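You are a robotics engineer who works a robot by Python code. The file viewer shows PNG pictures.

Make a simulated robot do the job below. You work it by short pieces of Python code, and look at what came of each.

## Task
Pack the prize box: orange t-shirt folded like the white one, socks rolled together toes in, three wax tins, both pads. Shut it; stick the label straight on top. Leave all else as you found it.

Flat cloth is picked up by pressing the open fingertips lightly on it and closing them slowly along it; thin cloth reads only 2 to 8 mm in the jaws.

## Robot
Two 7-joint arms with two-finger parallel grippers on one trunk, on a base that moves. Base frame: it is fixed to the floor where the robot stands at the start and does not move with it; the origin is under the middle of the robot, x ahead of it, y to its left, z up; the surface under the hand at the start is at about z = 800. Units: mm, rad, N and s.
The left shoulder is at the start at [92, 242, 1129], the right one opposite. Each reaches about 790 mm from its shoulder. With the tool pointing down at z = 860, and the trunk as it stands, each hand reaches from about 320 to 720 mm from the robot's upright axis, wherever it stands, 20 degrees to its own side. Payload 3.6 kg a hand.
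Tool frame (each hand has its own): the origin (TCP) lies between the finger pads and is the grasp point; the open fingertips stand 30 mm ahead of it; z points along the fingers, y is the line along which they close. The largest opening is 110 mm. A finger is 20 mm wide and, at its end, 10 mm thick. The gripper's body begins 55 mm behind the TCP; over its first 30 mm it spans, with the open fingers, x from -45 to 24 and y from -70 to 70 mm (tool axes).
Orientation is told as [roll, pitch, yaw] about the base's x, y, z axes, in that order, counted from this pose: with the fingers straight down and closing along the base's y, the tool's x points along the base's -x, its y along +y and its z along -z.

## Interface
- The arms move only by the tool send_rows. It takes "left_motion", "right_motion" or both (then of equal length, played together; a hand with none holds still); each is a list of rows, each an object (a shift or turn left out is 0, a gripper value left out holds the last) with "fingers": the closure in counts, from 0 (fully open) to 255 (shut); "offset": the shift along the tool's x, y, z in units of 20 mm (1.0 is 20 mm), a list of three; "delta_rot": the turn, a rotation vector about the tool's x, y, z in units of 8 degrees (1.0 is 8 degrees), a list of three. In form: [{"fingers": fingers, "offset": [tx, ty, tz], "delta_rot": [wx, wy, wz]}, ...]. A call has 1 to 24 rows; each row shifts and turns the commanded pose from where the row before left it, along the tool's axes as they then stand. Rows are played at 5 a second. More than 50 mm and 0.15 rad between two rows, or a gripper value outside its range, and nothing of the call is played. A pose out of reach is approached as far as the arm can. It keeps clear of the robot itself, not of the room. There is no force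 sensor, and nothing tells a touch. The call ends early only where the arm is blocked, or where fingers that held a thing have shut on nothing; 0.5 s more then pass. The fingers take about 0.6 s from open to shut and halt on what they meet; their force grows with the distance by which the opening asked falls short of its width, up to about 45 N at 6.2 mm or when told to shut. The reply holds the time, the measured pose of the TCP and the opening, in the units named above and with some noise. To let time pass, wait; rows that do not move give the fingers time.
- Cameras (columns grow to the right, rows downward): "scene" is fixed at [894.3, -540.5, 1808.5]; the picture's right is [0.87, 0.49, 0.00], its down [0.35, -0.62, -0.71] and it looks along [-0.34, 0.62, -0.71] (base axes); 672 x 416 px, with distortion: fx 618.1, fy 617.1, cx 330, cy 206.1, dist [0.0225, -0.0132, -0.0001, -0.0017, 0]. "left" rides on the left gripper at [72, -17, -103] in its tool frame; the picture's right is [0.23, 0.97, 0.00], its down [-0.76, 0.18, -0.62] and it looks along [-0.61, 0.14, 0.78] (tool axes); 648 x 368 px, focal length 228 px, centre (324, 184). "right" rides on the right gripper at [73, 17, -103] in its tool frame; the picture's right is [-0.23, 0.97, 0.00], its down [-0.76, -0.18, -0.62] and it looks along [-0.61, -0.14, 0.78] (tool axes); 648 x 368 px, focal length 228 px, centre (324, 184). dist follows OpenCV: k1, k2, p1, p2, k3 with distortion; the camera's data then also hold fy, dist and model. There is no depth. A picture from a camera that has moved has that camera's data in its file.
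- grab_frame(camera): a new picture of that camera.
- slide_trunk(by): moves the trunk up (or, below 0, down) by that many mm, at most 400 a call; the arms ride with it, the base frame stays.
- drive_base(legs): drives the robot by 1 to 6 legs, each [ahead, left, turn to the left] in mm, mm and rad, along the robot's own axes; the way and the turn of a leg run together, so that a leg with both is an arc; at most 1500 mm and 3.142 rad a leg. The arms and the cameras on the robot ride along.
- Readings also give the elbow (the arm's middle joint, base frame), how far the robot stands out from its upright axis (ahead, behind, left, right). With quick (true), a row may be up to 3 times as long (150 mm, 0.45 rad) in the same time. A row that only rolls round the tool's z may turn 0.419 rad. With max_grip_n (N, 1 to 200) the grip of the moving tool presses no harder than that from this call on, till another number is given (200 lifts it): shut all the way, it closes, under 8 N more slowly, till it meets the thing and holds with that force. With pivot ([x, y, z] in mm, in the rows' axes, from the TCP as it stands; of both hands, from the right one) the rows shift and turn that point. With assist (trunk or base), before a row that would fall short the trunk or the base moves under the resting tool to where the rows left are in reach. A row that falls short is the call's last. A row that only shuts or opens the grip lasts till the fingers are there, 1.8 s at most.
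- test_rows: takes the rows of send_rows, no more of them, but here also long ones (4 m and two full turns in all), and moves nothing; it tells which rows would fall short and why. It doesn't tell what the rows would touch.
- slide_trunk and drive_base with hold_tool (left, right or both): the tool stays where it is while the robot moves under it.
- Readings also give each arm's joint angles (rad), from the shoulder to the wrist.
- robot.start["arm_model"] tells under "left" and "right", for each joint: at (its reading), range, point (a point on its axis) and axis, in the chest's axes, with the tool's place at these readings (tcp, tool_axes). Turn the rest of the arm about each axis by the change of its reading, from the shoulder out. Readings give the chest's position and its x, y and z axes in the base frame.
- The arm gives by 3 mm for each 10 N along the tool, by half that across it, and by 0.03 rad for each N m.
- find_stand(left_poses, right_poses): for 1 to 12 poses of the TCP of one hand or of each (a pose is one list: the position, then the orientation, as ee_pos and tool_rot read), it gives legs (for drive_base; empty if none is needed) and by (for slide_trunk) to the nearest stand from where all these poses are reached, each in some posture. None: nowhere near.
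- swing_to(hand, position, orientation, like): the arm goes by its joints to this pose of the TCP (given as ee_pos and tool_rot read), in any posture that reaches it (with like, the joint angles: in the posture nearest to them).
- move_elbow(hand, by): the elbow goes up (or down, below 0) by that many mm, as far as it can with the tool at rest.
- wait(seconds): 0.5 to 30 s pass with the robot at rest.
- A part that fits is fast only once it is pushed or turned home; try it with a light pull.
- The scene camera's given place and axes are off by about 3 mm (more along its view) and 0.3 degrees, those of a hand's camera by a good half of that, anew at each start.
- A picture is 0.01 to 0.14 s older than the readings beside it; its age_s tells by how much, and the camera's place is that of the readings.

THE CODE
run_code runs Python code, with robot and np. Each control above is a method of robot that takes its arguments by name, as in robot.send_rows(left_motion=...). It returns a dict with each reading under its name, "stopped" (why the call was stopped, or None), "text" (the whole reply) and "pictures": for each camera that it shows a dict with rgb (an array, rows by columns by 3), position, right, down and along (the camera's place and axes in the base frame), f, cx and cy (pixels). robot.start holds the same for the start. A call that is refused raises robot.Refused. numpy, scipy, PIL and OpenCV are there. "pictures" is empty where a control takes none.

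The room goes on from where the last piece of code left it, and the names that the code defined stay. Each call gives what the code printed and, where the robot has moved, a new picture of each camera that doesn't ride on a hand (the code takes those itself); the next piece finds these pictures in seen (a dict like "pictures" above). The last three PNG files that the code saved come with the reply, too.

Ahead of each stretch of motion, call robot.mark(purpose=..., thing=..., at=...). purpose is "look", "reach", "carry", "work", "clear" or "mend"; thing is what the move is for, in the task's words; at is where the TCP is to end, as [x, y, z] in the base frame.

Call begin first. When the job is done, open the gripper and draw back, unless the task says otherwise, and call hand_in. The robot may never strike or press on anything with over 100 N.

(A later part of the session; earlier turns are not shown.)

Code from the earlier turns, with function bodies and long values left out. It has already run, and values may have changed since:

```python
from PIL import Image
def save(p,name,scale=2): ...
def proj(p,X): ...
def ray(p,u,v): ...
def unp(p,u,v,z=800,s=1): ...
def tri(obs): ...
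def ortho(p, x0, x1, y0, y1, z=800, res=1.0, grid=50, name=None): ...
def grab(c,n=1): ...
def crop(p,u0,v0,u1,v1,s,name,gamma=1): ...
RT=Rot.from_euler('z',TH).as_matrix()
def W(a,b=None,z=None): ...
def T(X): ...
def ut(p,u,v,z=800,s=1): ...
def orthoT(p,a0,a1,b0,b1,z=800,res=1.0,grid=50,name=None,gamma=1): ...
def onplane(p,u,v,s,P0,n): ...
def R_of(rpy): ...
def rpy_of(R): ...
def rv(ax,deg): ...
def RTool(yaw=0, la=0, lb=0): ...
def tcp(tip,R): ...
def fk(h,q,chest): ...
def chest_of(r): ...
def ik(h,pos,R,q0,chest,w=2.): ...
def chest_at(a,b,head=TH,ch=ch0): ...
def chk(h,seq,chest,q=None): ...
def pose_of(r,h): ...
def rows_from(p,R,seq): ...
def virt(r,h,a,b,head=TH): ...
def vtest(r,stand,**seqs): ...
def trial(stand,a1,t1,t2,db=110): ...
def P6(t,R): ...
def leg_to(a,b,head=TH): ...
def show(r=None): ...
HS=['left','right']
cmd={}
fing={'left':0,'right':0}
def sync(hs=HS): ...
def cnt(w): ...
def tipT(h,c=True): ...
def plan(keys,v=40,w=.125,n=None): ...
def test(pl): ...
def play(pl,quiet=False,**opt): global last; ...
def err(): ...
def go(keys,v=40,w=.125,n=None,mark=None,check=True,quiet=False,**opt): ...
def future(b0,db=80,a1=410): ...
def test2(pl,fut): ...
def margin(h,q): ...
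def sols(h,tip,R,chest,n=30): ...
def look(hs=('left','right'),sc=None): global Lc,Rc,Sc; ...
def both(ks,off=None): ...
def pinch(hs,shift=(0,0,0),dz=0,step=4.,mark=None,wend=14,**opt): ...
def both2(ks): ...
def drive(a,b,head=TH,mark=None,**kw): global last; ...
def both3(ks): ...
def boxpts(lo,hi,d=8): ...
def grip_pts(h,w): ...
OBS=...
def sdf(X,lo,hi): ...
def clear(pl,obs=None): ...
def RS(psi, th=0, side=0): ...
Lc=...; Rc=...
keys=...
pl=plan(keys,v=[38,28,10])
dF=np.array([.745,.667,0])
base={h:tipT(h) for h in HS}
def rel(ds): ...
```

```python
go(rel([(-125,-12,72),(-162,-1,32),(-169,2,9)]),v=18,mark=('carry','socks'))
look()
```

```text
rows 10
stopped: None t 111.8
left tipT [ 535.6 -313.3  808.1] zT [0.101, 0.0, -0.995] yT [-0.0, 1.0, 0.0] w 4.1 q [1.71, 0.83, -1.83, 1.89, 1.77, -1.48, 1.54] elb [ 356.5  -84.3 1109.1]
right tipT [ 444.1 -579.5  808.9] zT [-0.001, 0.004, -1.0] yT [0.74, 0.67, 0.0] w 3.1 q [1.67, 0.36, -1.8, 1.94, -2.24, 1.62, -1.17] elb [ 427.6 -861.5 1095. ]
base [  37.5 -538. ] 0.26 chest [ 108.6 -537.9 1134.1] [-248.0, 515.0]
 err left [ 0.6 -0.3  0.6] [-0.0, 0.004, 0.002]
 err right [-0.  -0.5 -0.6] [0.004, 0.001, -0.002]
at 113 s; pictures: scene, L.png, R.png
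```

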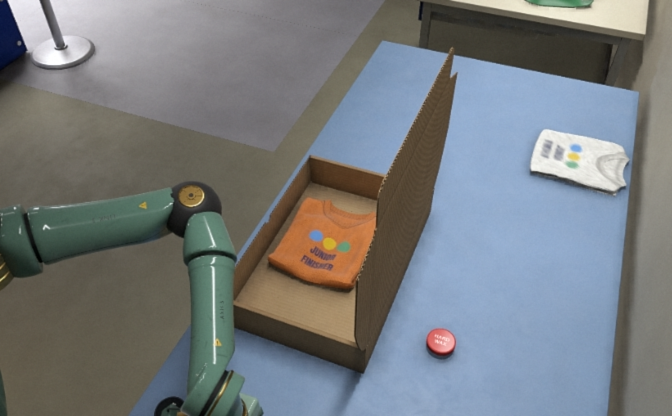

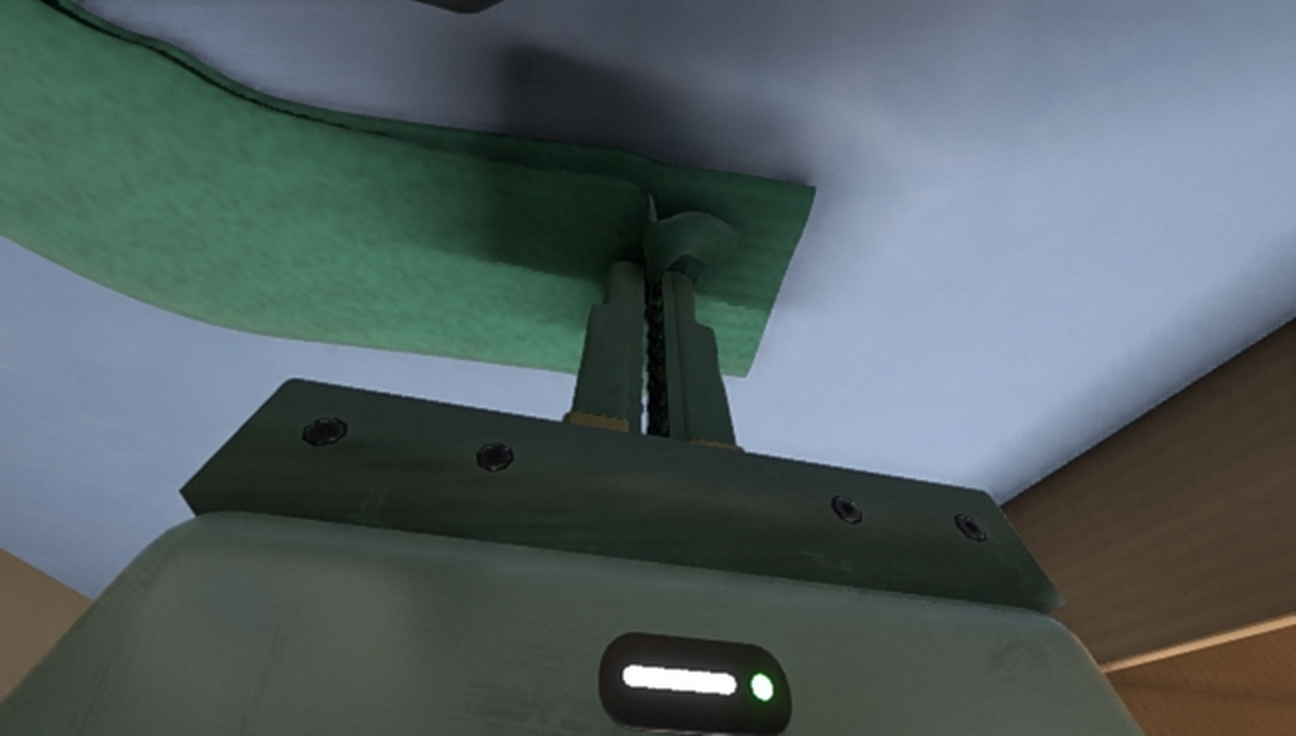

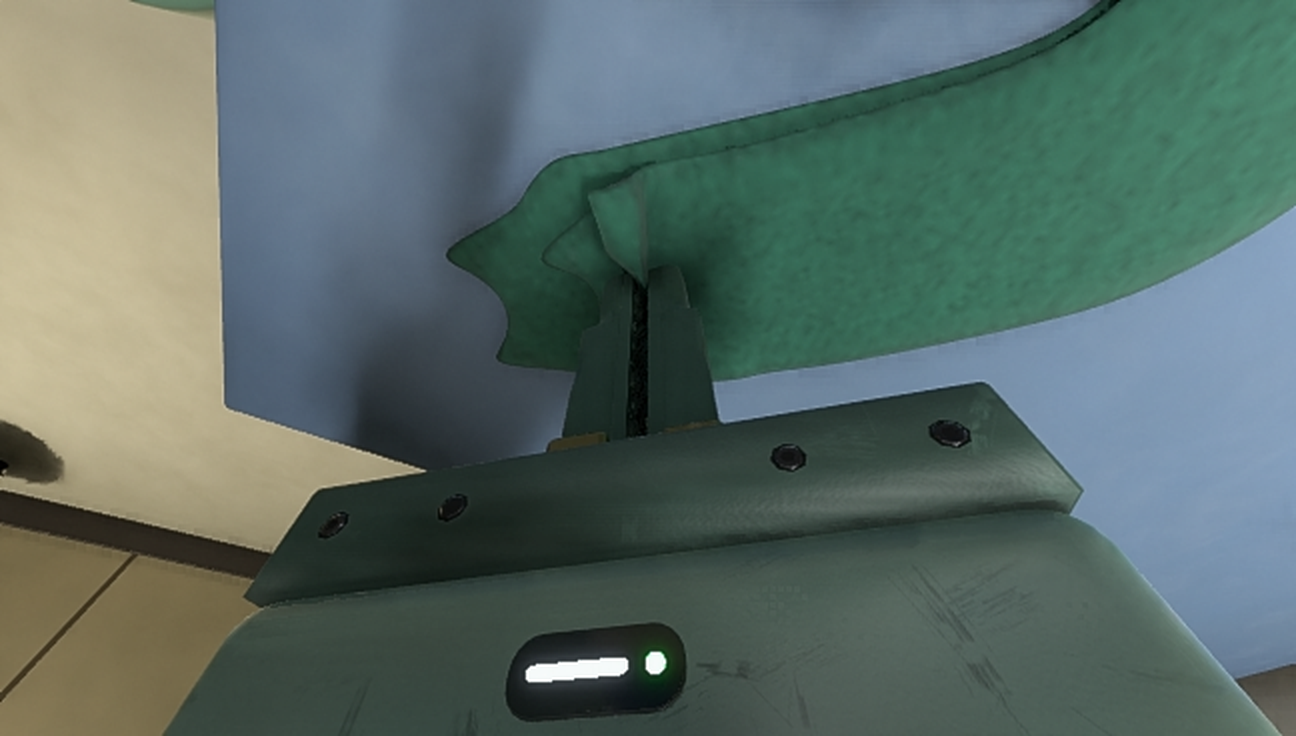

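```python
l=tipT('left'); r=tipT('right')
keys={'left':[(l+[-5,1,0],None),(l+[-5,16,3],None,40),(l+[-10,25,50],None,44),([520,-250,930],RTool(0,-6),50)],
      'right':[(r+[-4,3,0],None),(r+[-4,3,4]-15*dF,None,38),(r+[-4,3,22]-16*dF,None,38),(r+[-4,3,30]-16*dF,None,38)]}
go(keys,v=[5,8,25,35],mark=('clear','socks'))
look(); orthoT(Rc,340,640,-700,-400,z=806,res=.35,name='a.png',gamma=.8);
```

```text
rows 9
stopped: None t 116.2
left tipT [ 520.1 -251.3  931.1] zT [0.101, 0.004, -0.995] yT [-0.0, 1.0, 0.0] w 51.0 q [2.0, 1.06, -1.8, 2.0, 2.12, -1.74, 1.48] elb [ 301.9  -38.4 1167.1]
right tipT [ 428.4 -587.1  839. ] zT [-0.003, 0.004, -1.0] yT [0.74, 0.67, 0.0] w 38.1 q [1.71, 0.39, -1.75, 2.04, -2.22, 1.69, -1.16] elb [ 425.2 -873.4 1109. ]
base [  37.5 -538. ] 0.26 chest [ 107.9 -538.2 1135.4] [-248.0, 515.0]
 err left [ 0.1 -1.3  1.1] [0.004, 0.004, 0.002]
 err right [ 0.1 -0.4 -0.5] [0.004, 0.003, -0.002]
at 116 s; pictures: scene, L.png, R.png, a.png
```

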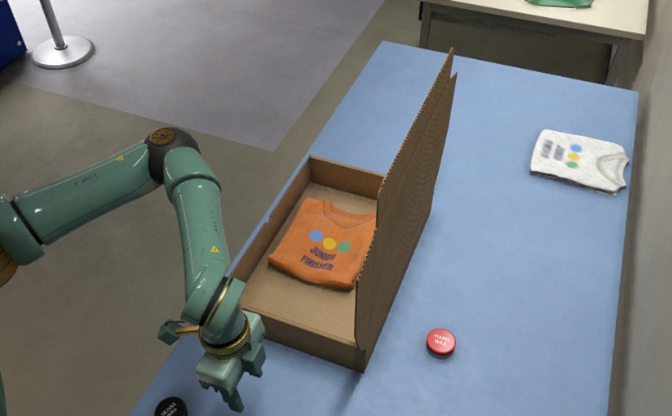

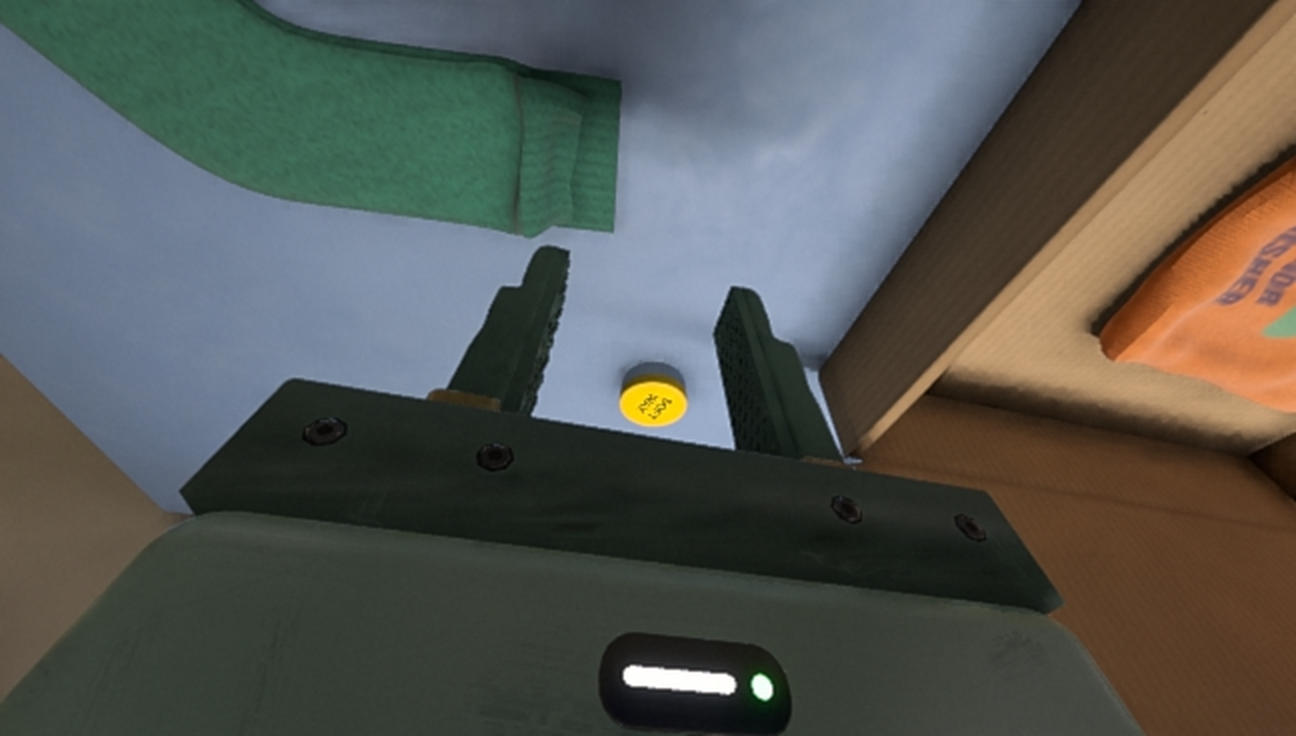

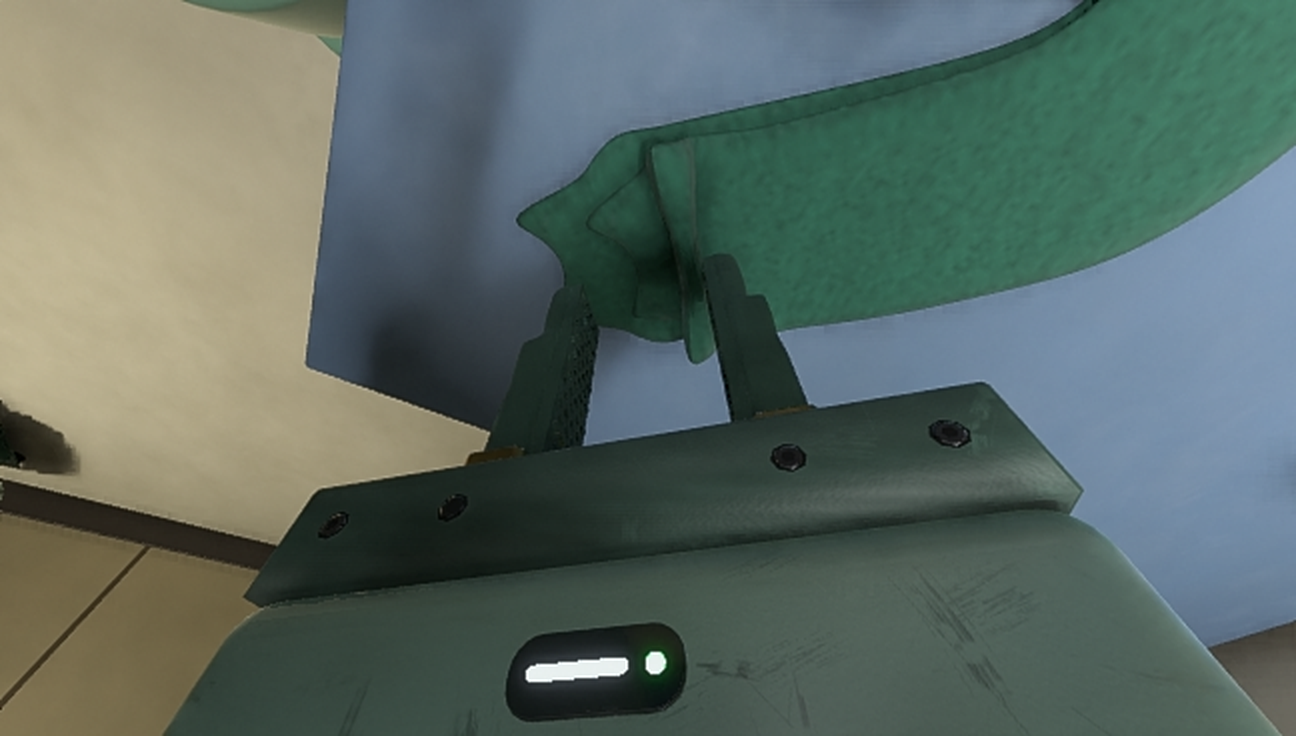

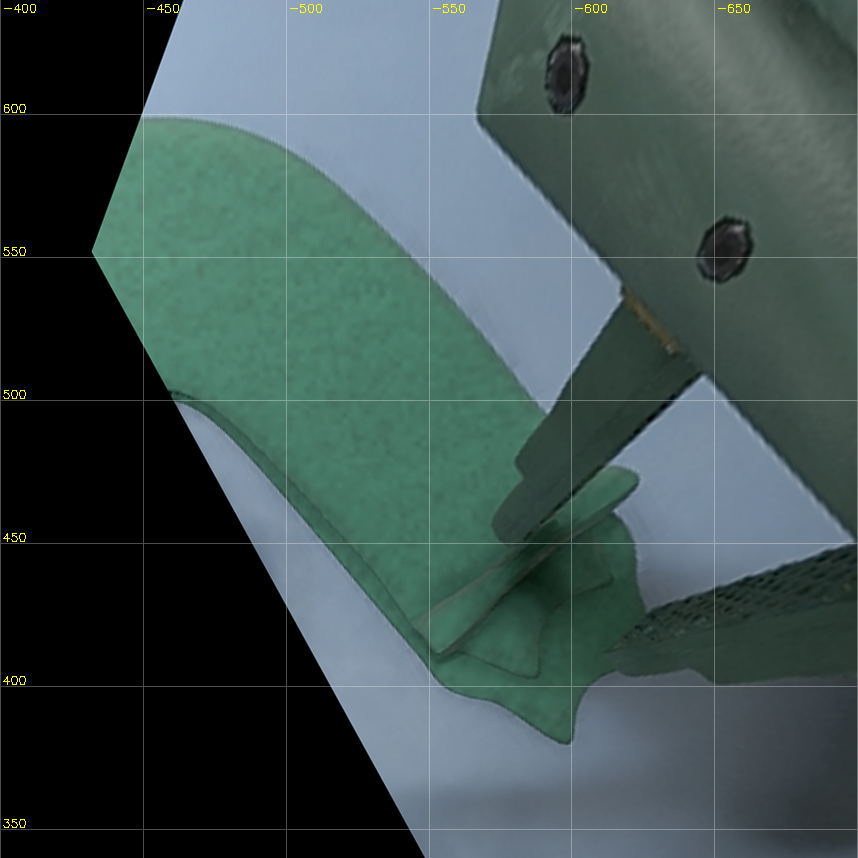

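```python
N0=np.array([404.,-612,0])
def FP(s,z): return N0+s*dF+[0,0,z]
flip=[(FP(72,828),RS(-48,15)),(FP(92,832),RS(-48,35)),(FP(114,818),RS(-48,50))]
keys={'right':[(FP(34,818),RS(-48),45),(FP(34,802),RS(-48),45)]}
pl=plan(keys,v=[15,8]); print(test2(pl,{'right':flip}))
go(keys,v=[15,8],mark=('reach','socks'))
look(['right'])
```

```text
right hand would fall short: row 9 (row 9: joint 2 at its end (1 is at the shoulder); short by 14.0 mm and 0.105 rad; the last pose is in reach with the trunk moved by -150.0 mm; with assist the robot looks for a place from which the rows are in reach)
rows 6
stopped: None t 117.9
left tipT [ 520.2 -251.1  930.6] zT [0.103, 0.005, -0.995] yT [-0.0, 1.0, 0.0] w 51.0 q [2.0, 1.05, -1.8, 2.0, 2.11, -1.74, 1.47] elb [ 302.4  -39.6 1166.8]
right tipT [ 428.9 -589.4  803.8] zT [0.002, 0.002, -1.0] yT [0.74, 0.67, 0.0] w 45.9 q [1.65, 0.39, -1.81, 2.01, -2.28, 1.63, -1.13] elb [ 423.3 -872.2 1089.1]
base [  37.5 -538. ] 0.26 chest [ 107.4 -538.2 1135.5] [-248.0, 515.0]
 err left [ 0.2 -1.1  0.6] [0.005, 0.002, 0.002]
 err right [-0.5 -0.1  1.8] [0.002, -0.002, -0.002]
at 118 s; pictures: scene, R.png
```

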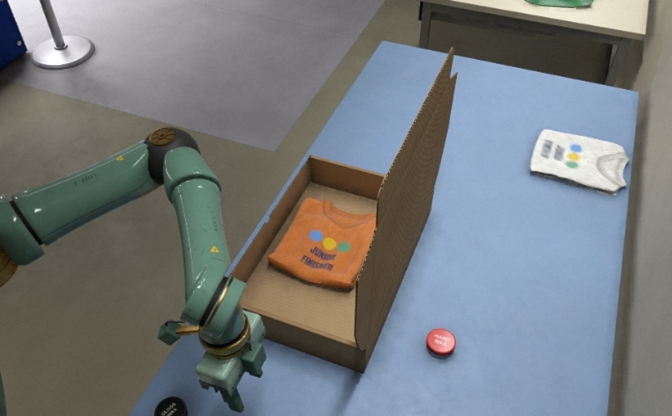

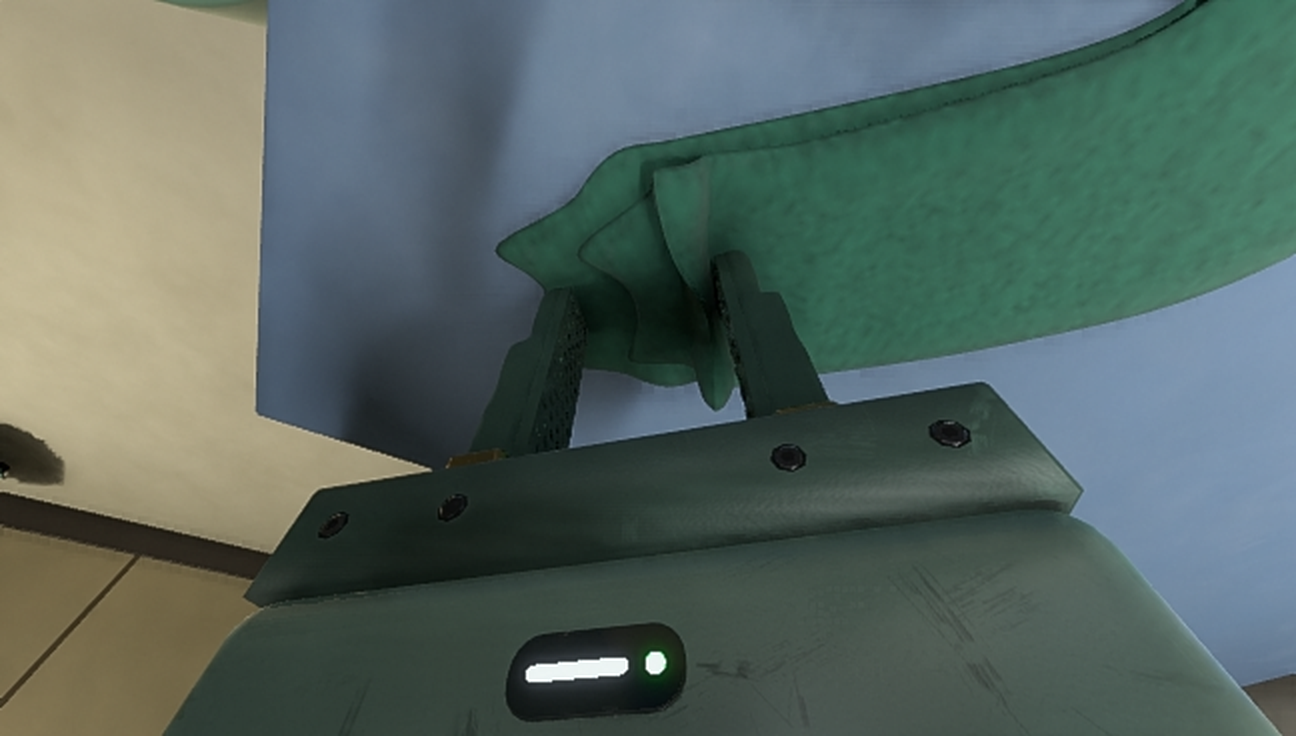

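```python
def pinch1(h,shift,R=None,dz=0,step=4.,wend=14,wfin=None,mark=None,**opt):
    t=tipT(h)+[0,0,dz]; R=cmd[h][1] if R is None else R; w0=110*(1-fing[h]/255)
    n=int(np.ceil((w0-wend)/step)); ws=list(np.linspace(w0,wend,n+1))
    we=wfin if wfin is not None else 5
    s=[(tcp(t+np.array(shift)*(w0-w)/(w0-we)+[0,0,.03*(i%2)],R),R,cnt(w)) for i,w in enumerate(ws)]
    if wfin is None: s+=[(tcp(t+np.array(shift),R),R,255)]*2
    if mark: robot.mark(purpose=mark[0],thing=mark[1],at=[round(float(x),1) for x in s[-1][0]])
    return play({h:s},**opt)
pinch1('right',18*dF,R=RS(-48,-2.5),dz=-.8,wend=17,mark=('work','socks'))
look(['right']); crop(Rc,220,40,440,220,5,'a.png',.75)
```

```text
rows 10
stopped: None t 120.0
left tipT [ 520.3 -251.   930.6] zT [0.103, 0.005, -0.995] yT [-0.0, 1.0, 0.0] w 51.0 q [2.0, 1.05, -1.8, 2.0, 2.11, -1.74, 1.47] elb [ 302.4  -39.6 1166.8]
right tipT [ 442.3 -577.7  803.5] zT [0.031, 0.031, -0.999] yT [0.74, 0.67, 0.04] w 7.5 q [1.64, 0.37, -1.8, 1.97, -2.3, 1.6, -1.13] elb [ 424.9 -866.3 1087.1]
base [  37.5 -538.1] 0.26 chest [ 107.5 -538.1 1135.4] [-248.0, 515.0]
 err left [ 0.3 -1.   0.6] [0.005, 0.002, 0.002]
 err right [-0.4 -0.4  2.3] [0.002, 0.001, -0.004]
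at 120 s; pictures: scene, R.png, a.png
```

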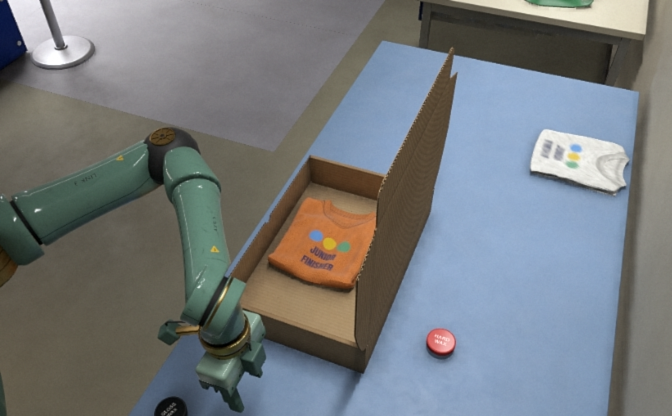

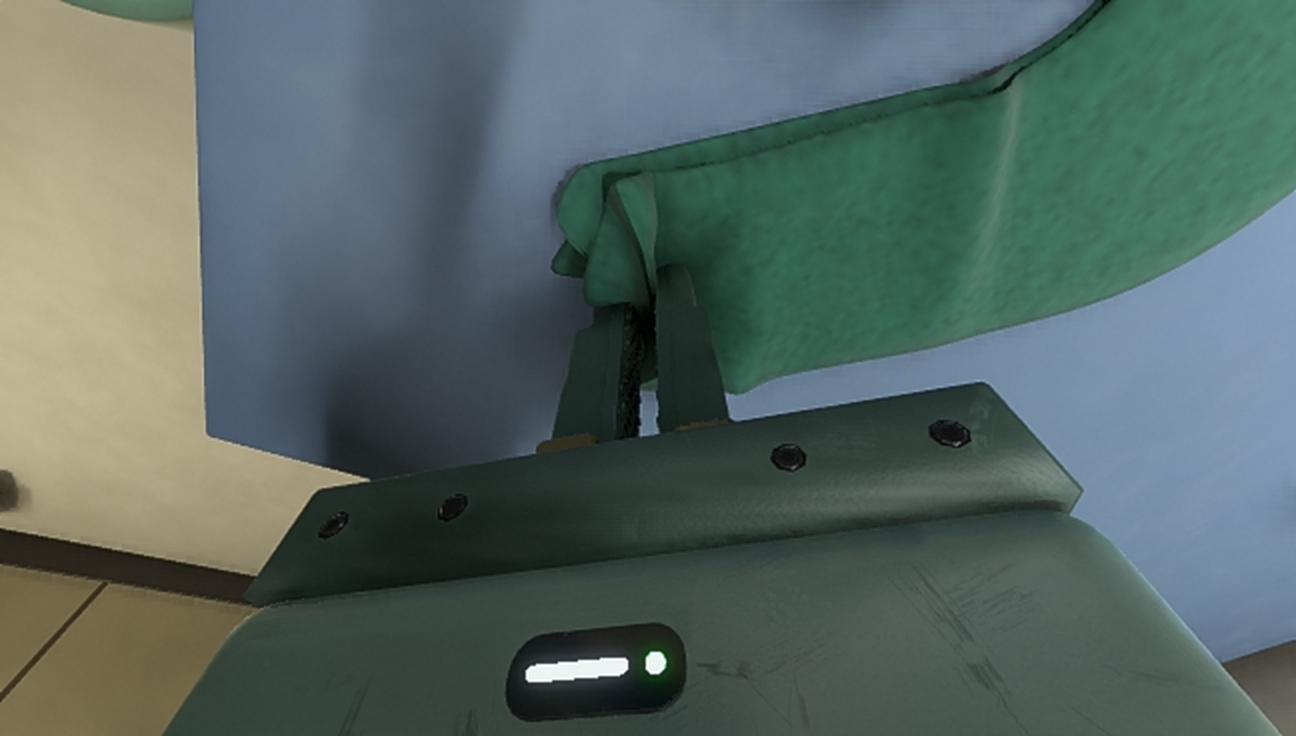

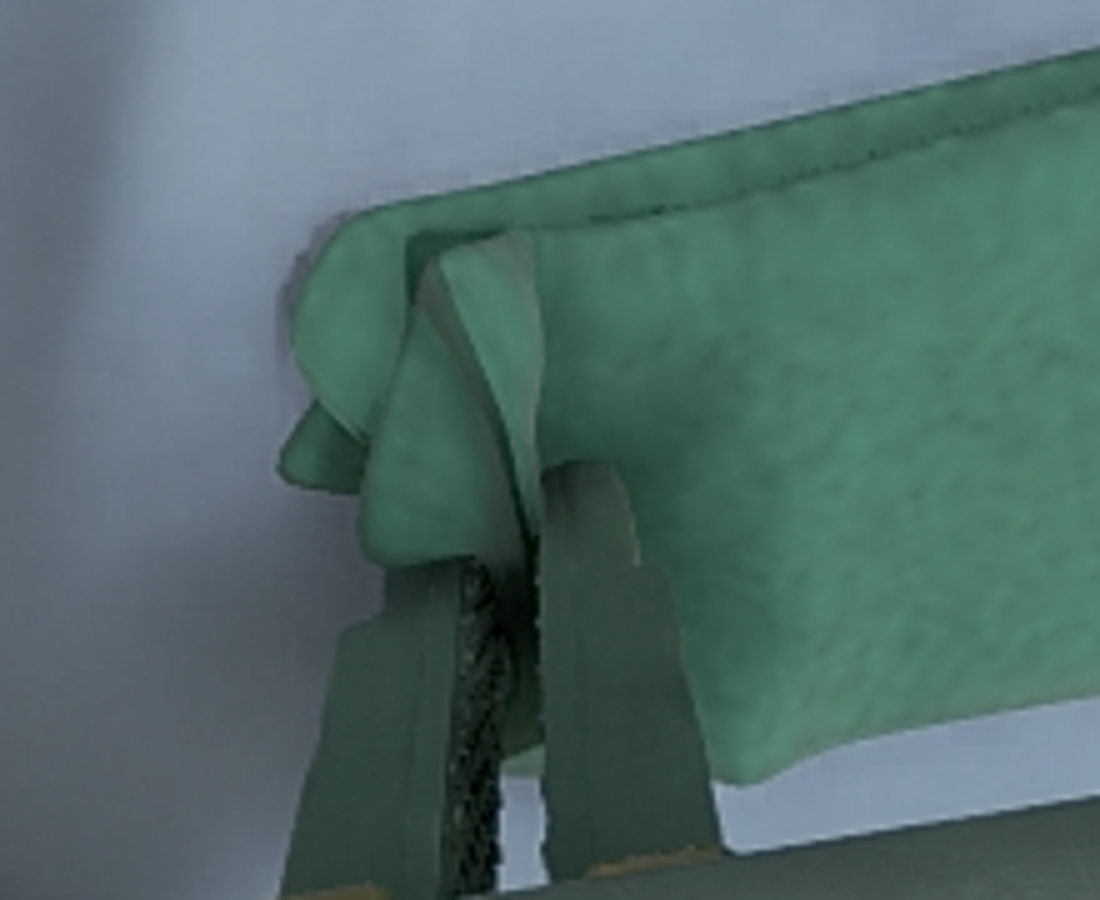

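```python
flip=[(FP(64,822),RS(-48,10)),(FP(88,838),RS(-48,28)),(FP(110,830),RS(-48,39)),(FP(120,819),RS(-48,42))]
pl=plan({'right':flip},v=12); clear(pl)
if go({'right':flip},v=12,mark=('work','socks')):
    look(); crop(Rc,220,20,460,220,5,'a.png',.75)
```

```text
clear right {'fing-table': (6, 0)}
NOT RUN: right hand would fall short: row 10 (row 10: joint 2 at its end (1 is at the shoulder); short by 6.0 mm and 0.017 rad; the last pose is in reach with the trunk moved by -100.0 mm; with assist the robot looks for a place from which the rows are in reach)
at 121 s; pictures: scene
```

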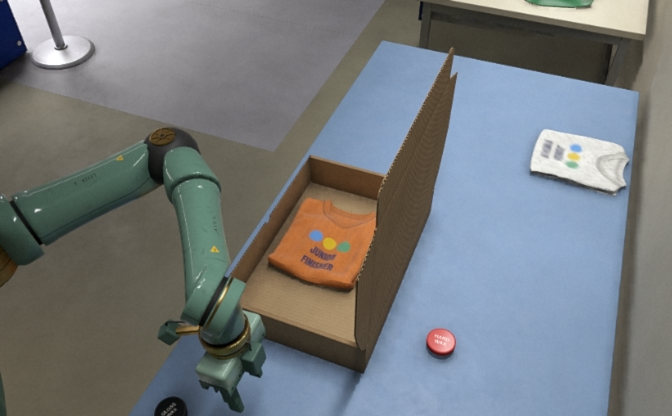

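```python
flip=[(FP(64,822),RS(-48,10)),(FP(88,838),RS(-48,26)),(FP(110,830),RS(-48,34)),(FP(120,818),RS(-48,36))]
if go({'right':flip},v=12,mark=('work','socks')):
    look(); crop(Rc,220,20,460,220,5,'a.png',.75)
```

```text
rows 10
stopped: None t 123.0
left tipT [ 520.6 -251.1  930.6] zT [0.101, 0.005, -0.995] yT [-0.0, 1.0, 0.0] w 51.0 q [2.0, 1.05, -1.8, 2.0, 2.11, -1.74, 1.47] elb [ 302.4  -39.6 1166.8]
right tipT [ 493.4 -532.2  818.4] zT [-0.432, -0.392, -0.812] yT [0.6, 0.54, -0.58] w 5.4 q [1.7, -0.34, -2.14, 0.68, -1.85, 2.25, -2.16] elb [ 411.4 -653.3 1096.1]
base [  37.5 -538. ] 0.26 chest [ 107.9 -538.2 1135.4] [-248.0, 515.0]
 err left [ 0.6 -1.1  0.6] [0.005, 0.004, 0.002]
 err right [-0.  -0.2  0.4] [0.002, -0.005, 0.0]
at 123 s; pictures: scene, L.png, R.png, a.png
```

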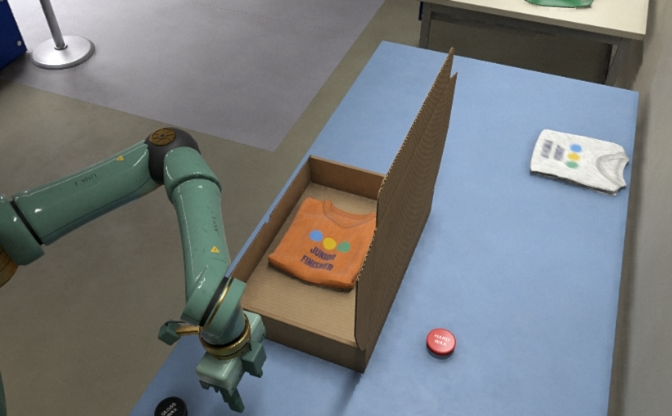

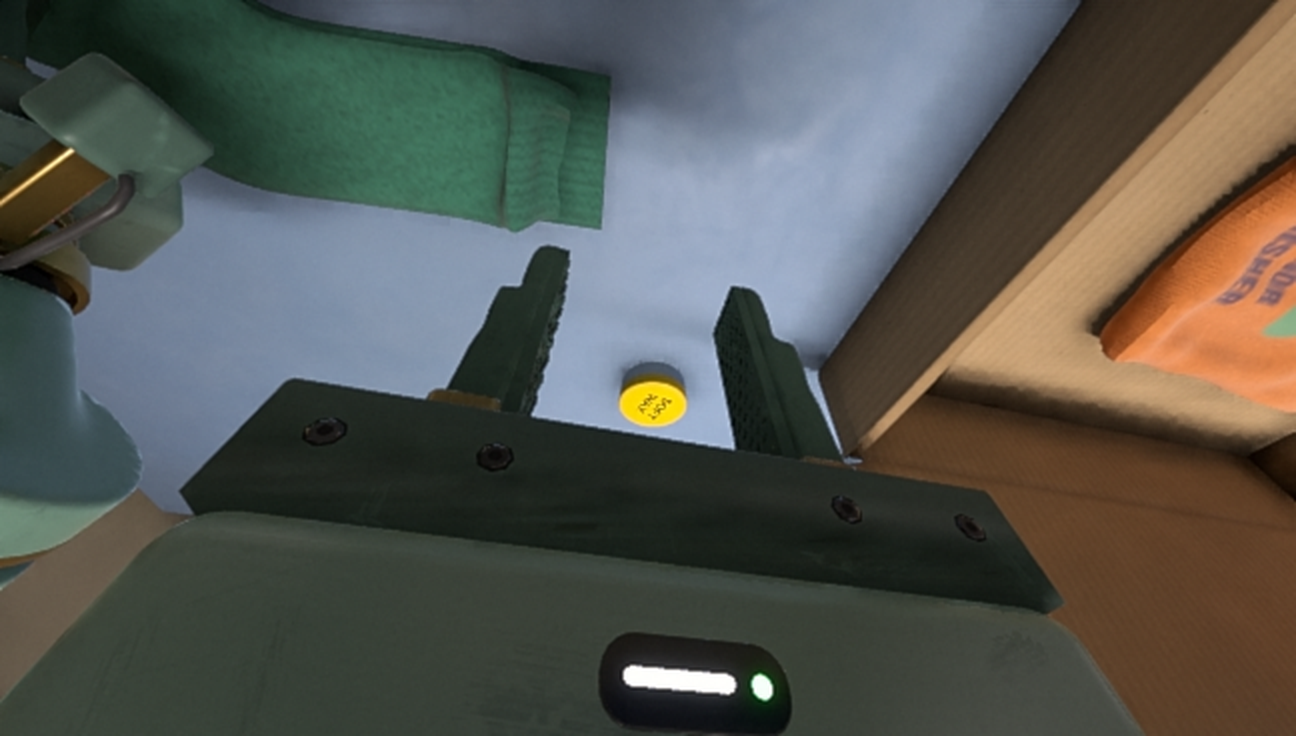

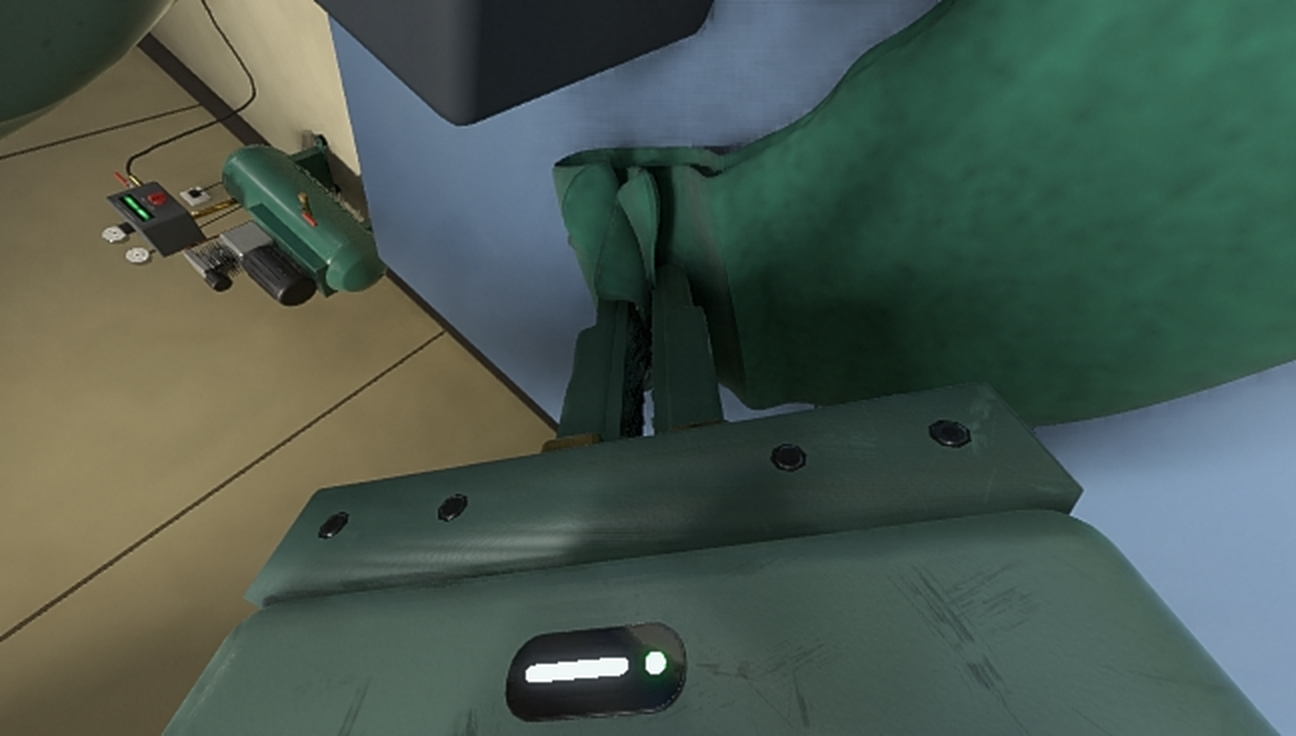

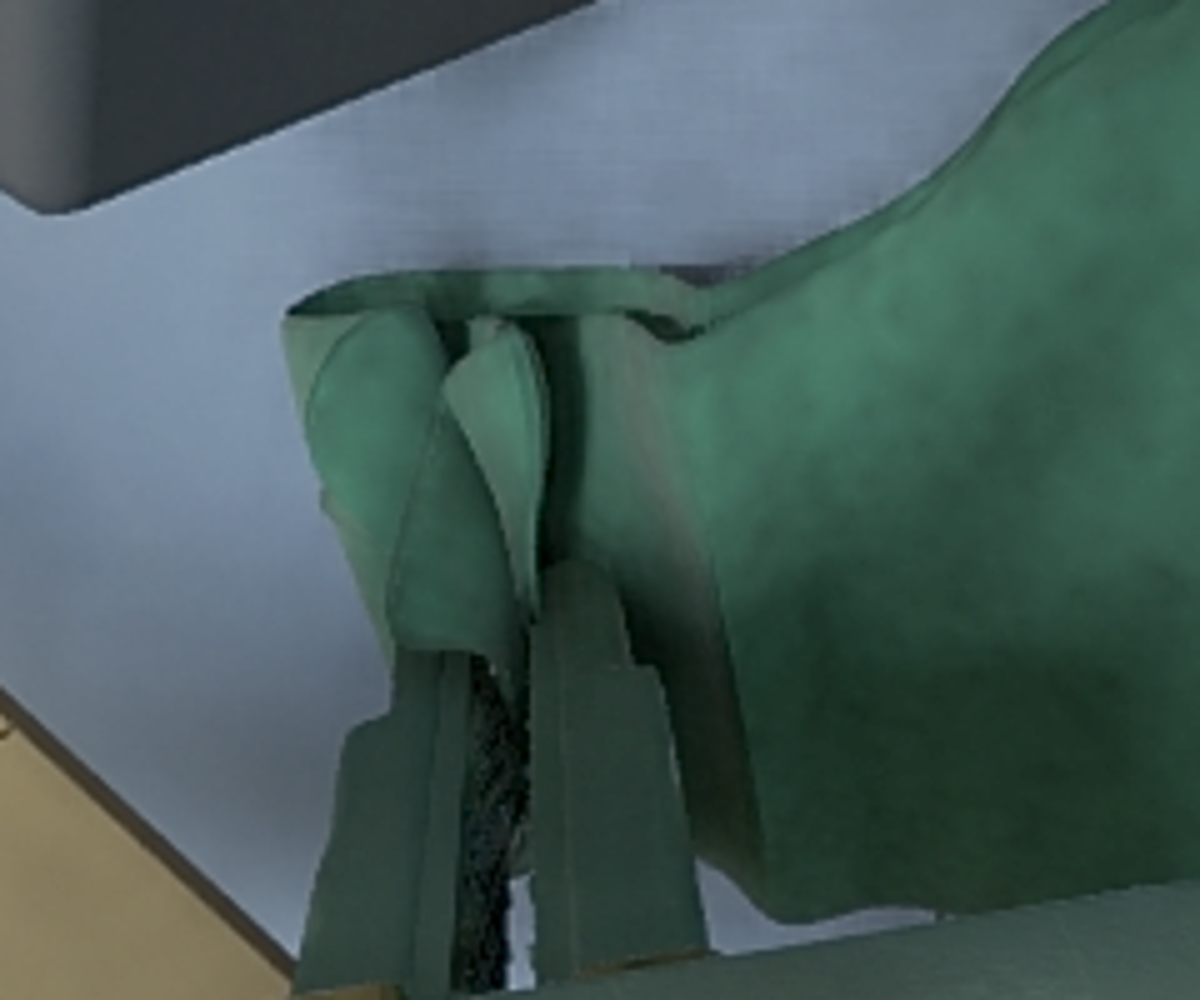

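```python
def sOf(X): return (np.asarray(X)-N0)[:2]@dF[:2]
print('apex s',sOf(ut(Rc,277,83,812)),'bump',sOf(ut(Rc,220+690/5,20+335/5,812)))
ks=[(FP(117,823),RS(-48,35),22),(FP(136,842),RS(-48,27),26),(FP(130,880),RS(-48,12),34)]
if go({'right':ks},v=[5,12,20],mark=('clear','socks')):
    look(['right']); crop(Rc,130,0,420,220,4,'a.png',.75)
```

```text
apex s 89.48950509449875 bump 148.72547044405093
rows 8
stopped: None t 125.1
left tipT [ 520.5 -250.7  930.2] zT [0.101, 0.003, -0.995] yT [-0.0, 1.0, 0.0] w 51.0 q [2.0, 1.05, -1.8, 2.0, 2.11, -1.74, 1.47] elb [ 301.7  -38.5 1166.8]
right tipT [ 500.7 -524.7  880.6] zT [-0.155, -0.141, -0.978] yT [0.72, 0.66, -0.21] w 32.3 q [1.86, 0.03, -1.81, 1.39, -1.91, 1.86, -1.58] elb [ 439.7 -761.2 1153.1]
base [  37.5 -538. ] 0.26 chest [ 108.  -537.8 1135.4] [-248.0, 515.0]
 err left [ 0.5 -0.7  0.2] [0.003, 0.004, 0.002]
 err right [-0.2  0.6  0.6] [-0.001, 0.001, 0.003]
at 125 s; pictures: scene, R.png, a.png
```

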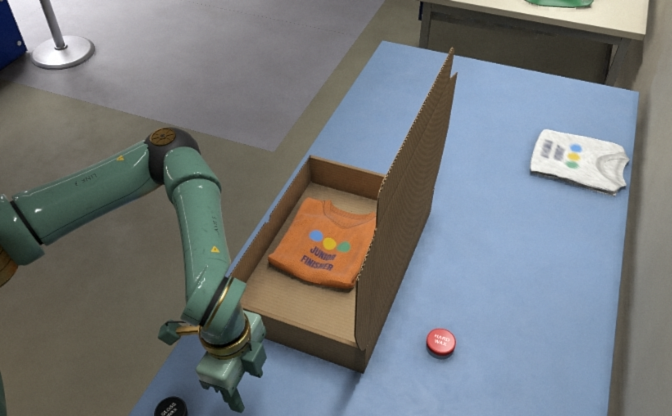

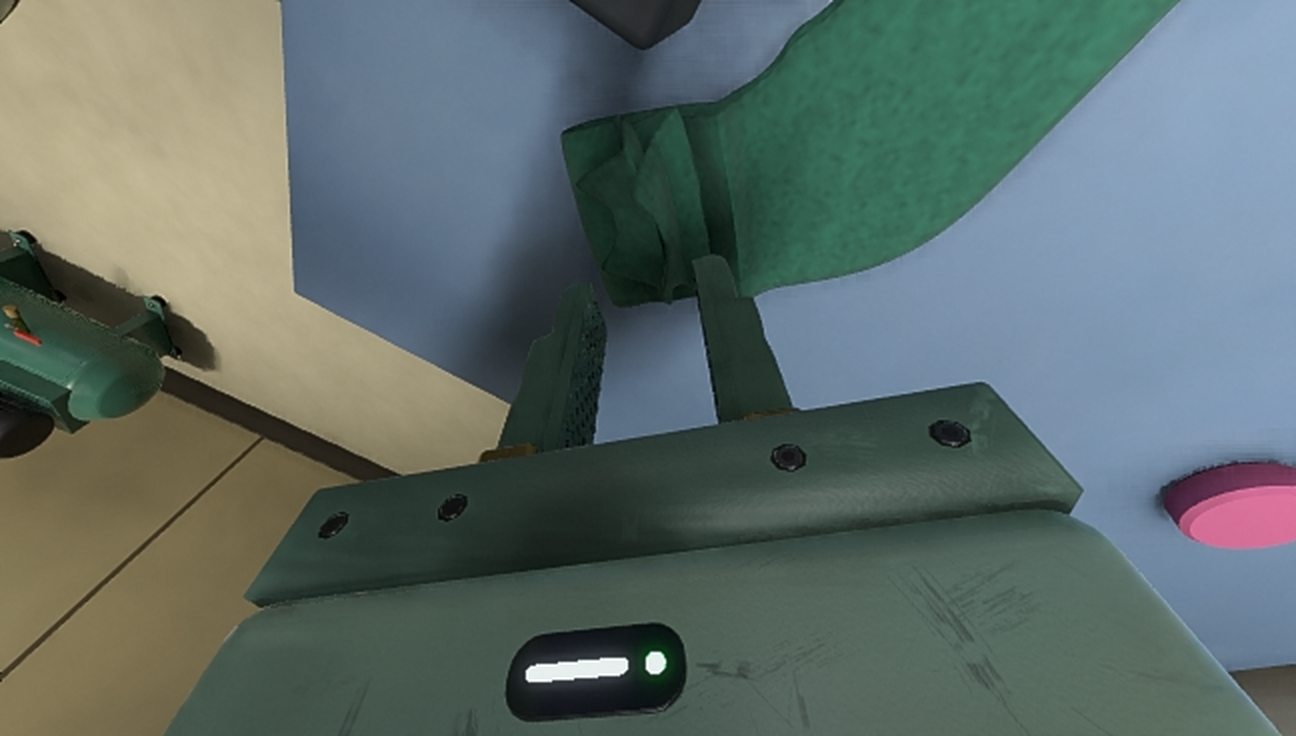

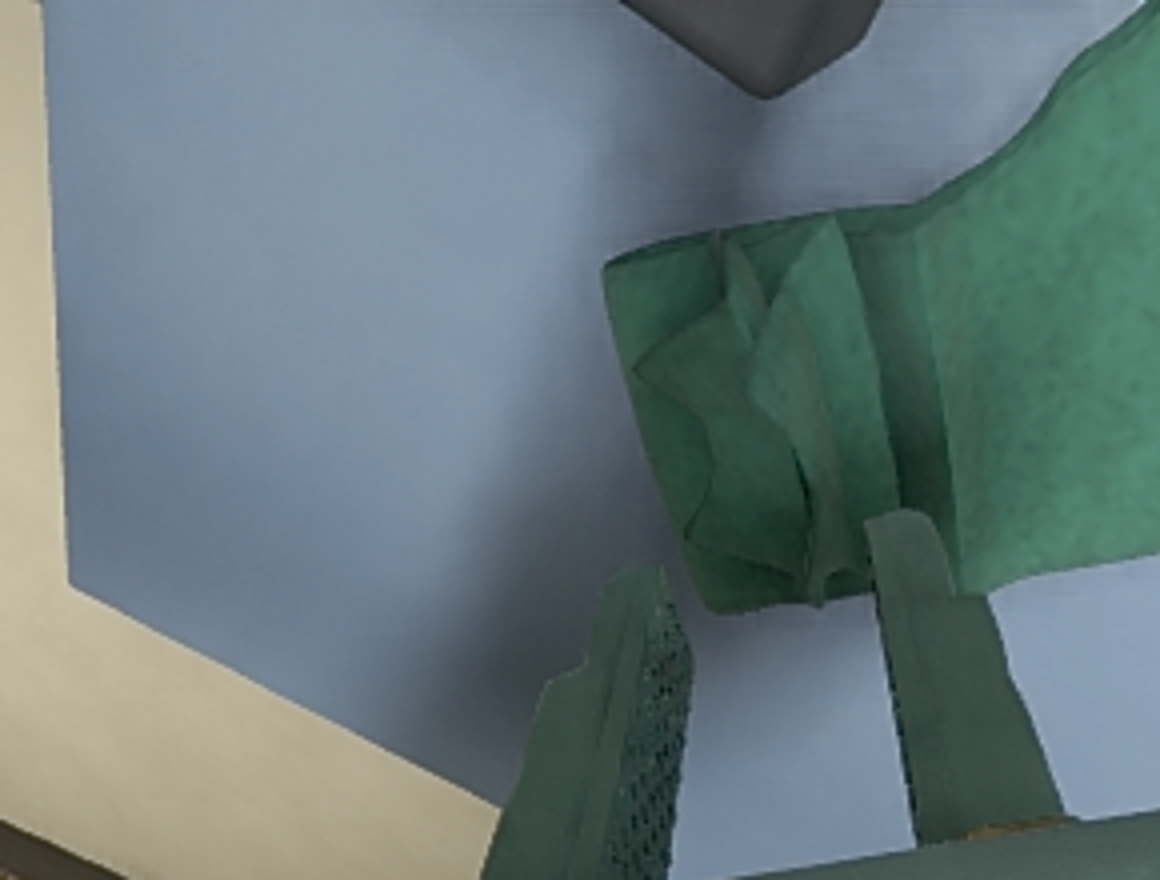

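```python
def orthoS(p,org,psi,s0,s1,n0,n1,z,res=.25,name='a.png',gamma=.75,grid=20):
    # picture right = along the sock, up = towards its outer side
    M=RT@rv([0,0,1],psi+180); q=dict(p)
    M=RT@rv([0,0,1],psi); F=np.diag([1,-1,1.])
    q['position']=F@(M.T@(p['position']-W(org[0],org[1],0)))
    for k in ['right','down','along']: q[k]=F@(M.T@p[k])
    q['rgb']=(255*(p['rgb']/255.)**gamma).astype(np.uint8)
    im=ortho(q,n0,n1,-s1,-s0,z,res,grid)
    Image.fromarray(im).save(name)
orthoS(Rc,N0,-48,40,300,-120,80,812,name='b.png')
keys={'right':[([470,-620,925],RS(-35,0),44),([430,-770,940],RTool(-15,-8),50)],
      'left':[([505,-380,925],RS(-18,0),48),(FP(100,862),RS(-48,-12),44)]}
pl=plan(keys,v=38); clear(pl)
if go(keys,v=38,mark=('reach','socks','left')):
    look(['left']); orthoS(Lc,N0,-48,40,300,-120,80,812,name='a.png')
```

```text
clear right {}
 clear left {}
rows 11
stopped: None t 127.9
left tipT [ 478.7 -545.5  861.5] zT [0.152, 0.14, -0.978] yT [0.73, 0.65, 0.21] w 44.9 q [1.86, 0.09, -1.83, 1.76, 2.01, -1.77, 1.39] elb [ 439.6 -295.9 1150.1]
right tipT [ 429.6 -770.1  940.4] zT [0.136, 0.005, -0.991] yT [0.26, 0.97, 0.04] w 50.3 q [2.12, 1.07, -1.85, 2.4, -2.09, 1.72, -2.09] elb [  294.2 -1039.9  1183.9]
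base [  37.5 -538. ] 0.26 chest [ 108.5 -538.1 1134.8] [-248.0, 515.0]
 err left [ 0.2 -0.2 -0.5] [0.001, 0.002, 0.0]
 err right [-0.4 -0.1  0.4] [0.004, 0.003, 0.001]
at 128 s; pictures: scene, b.png, L.png, a.png
```

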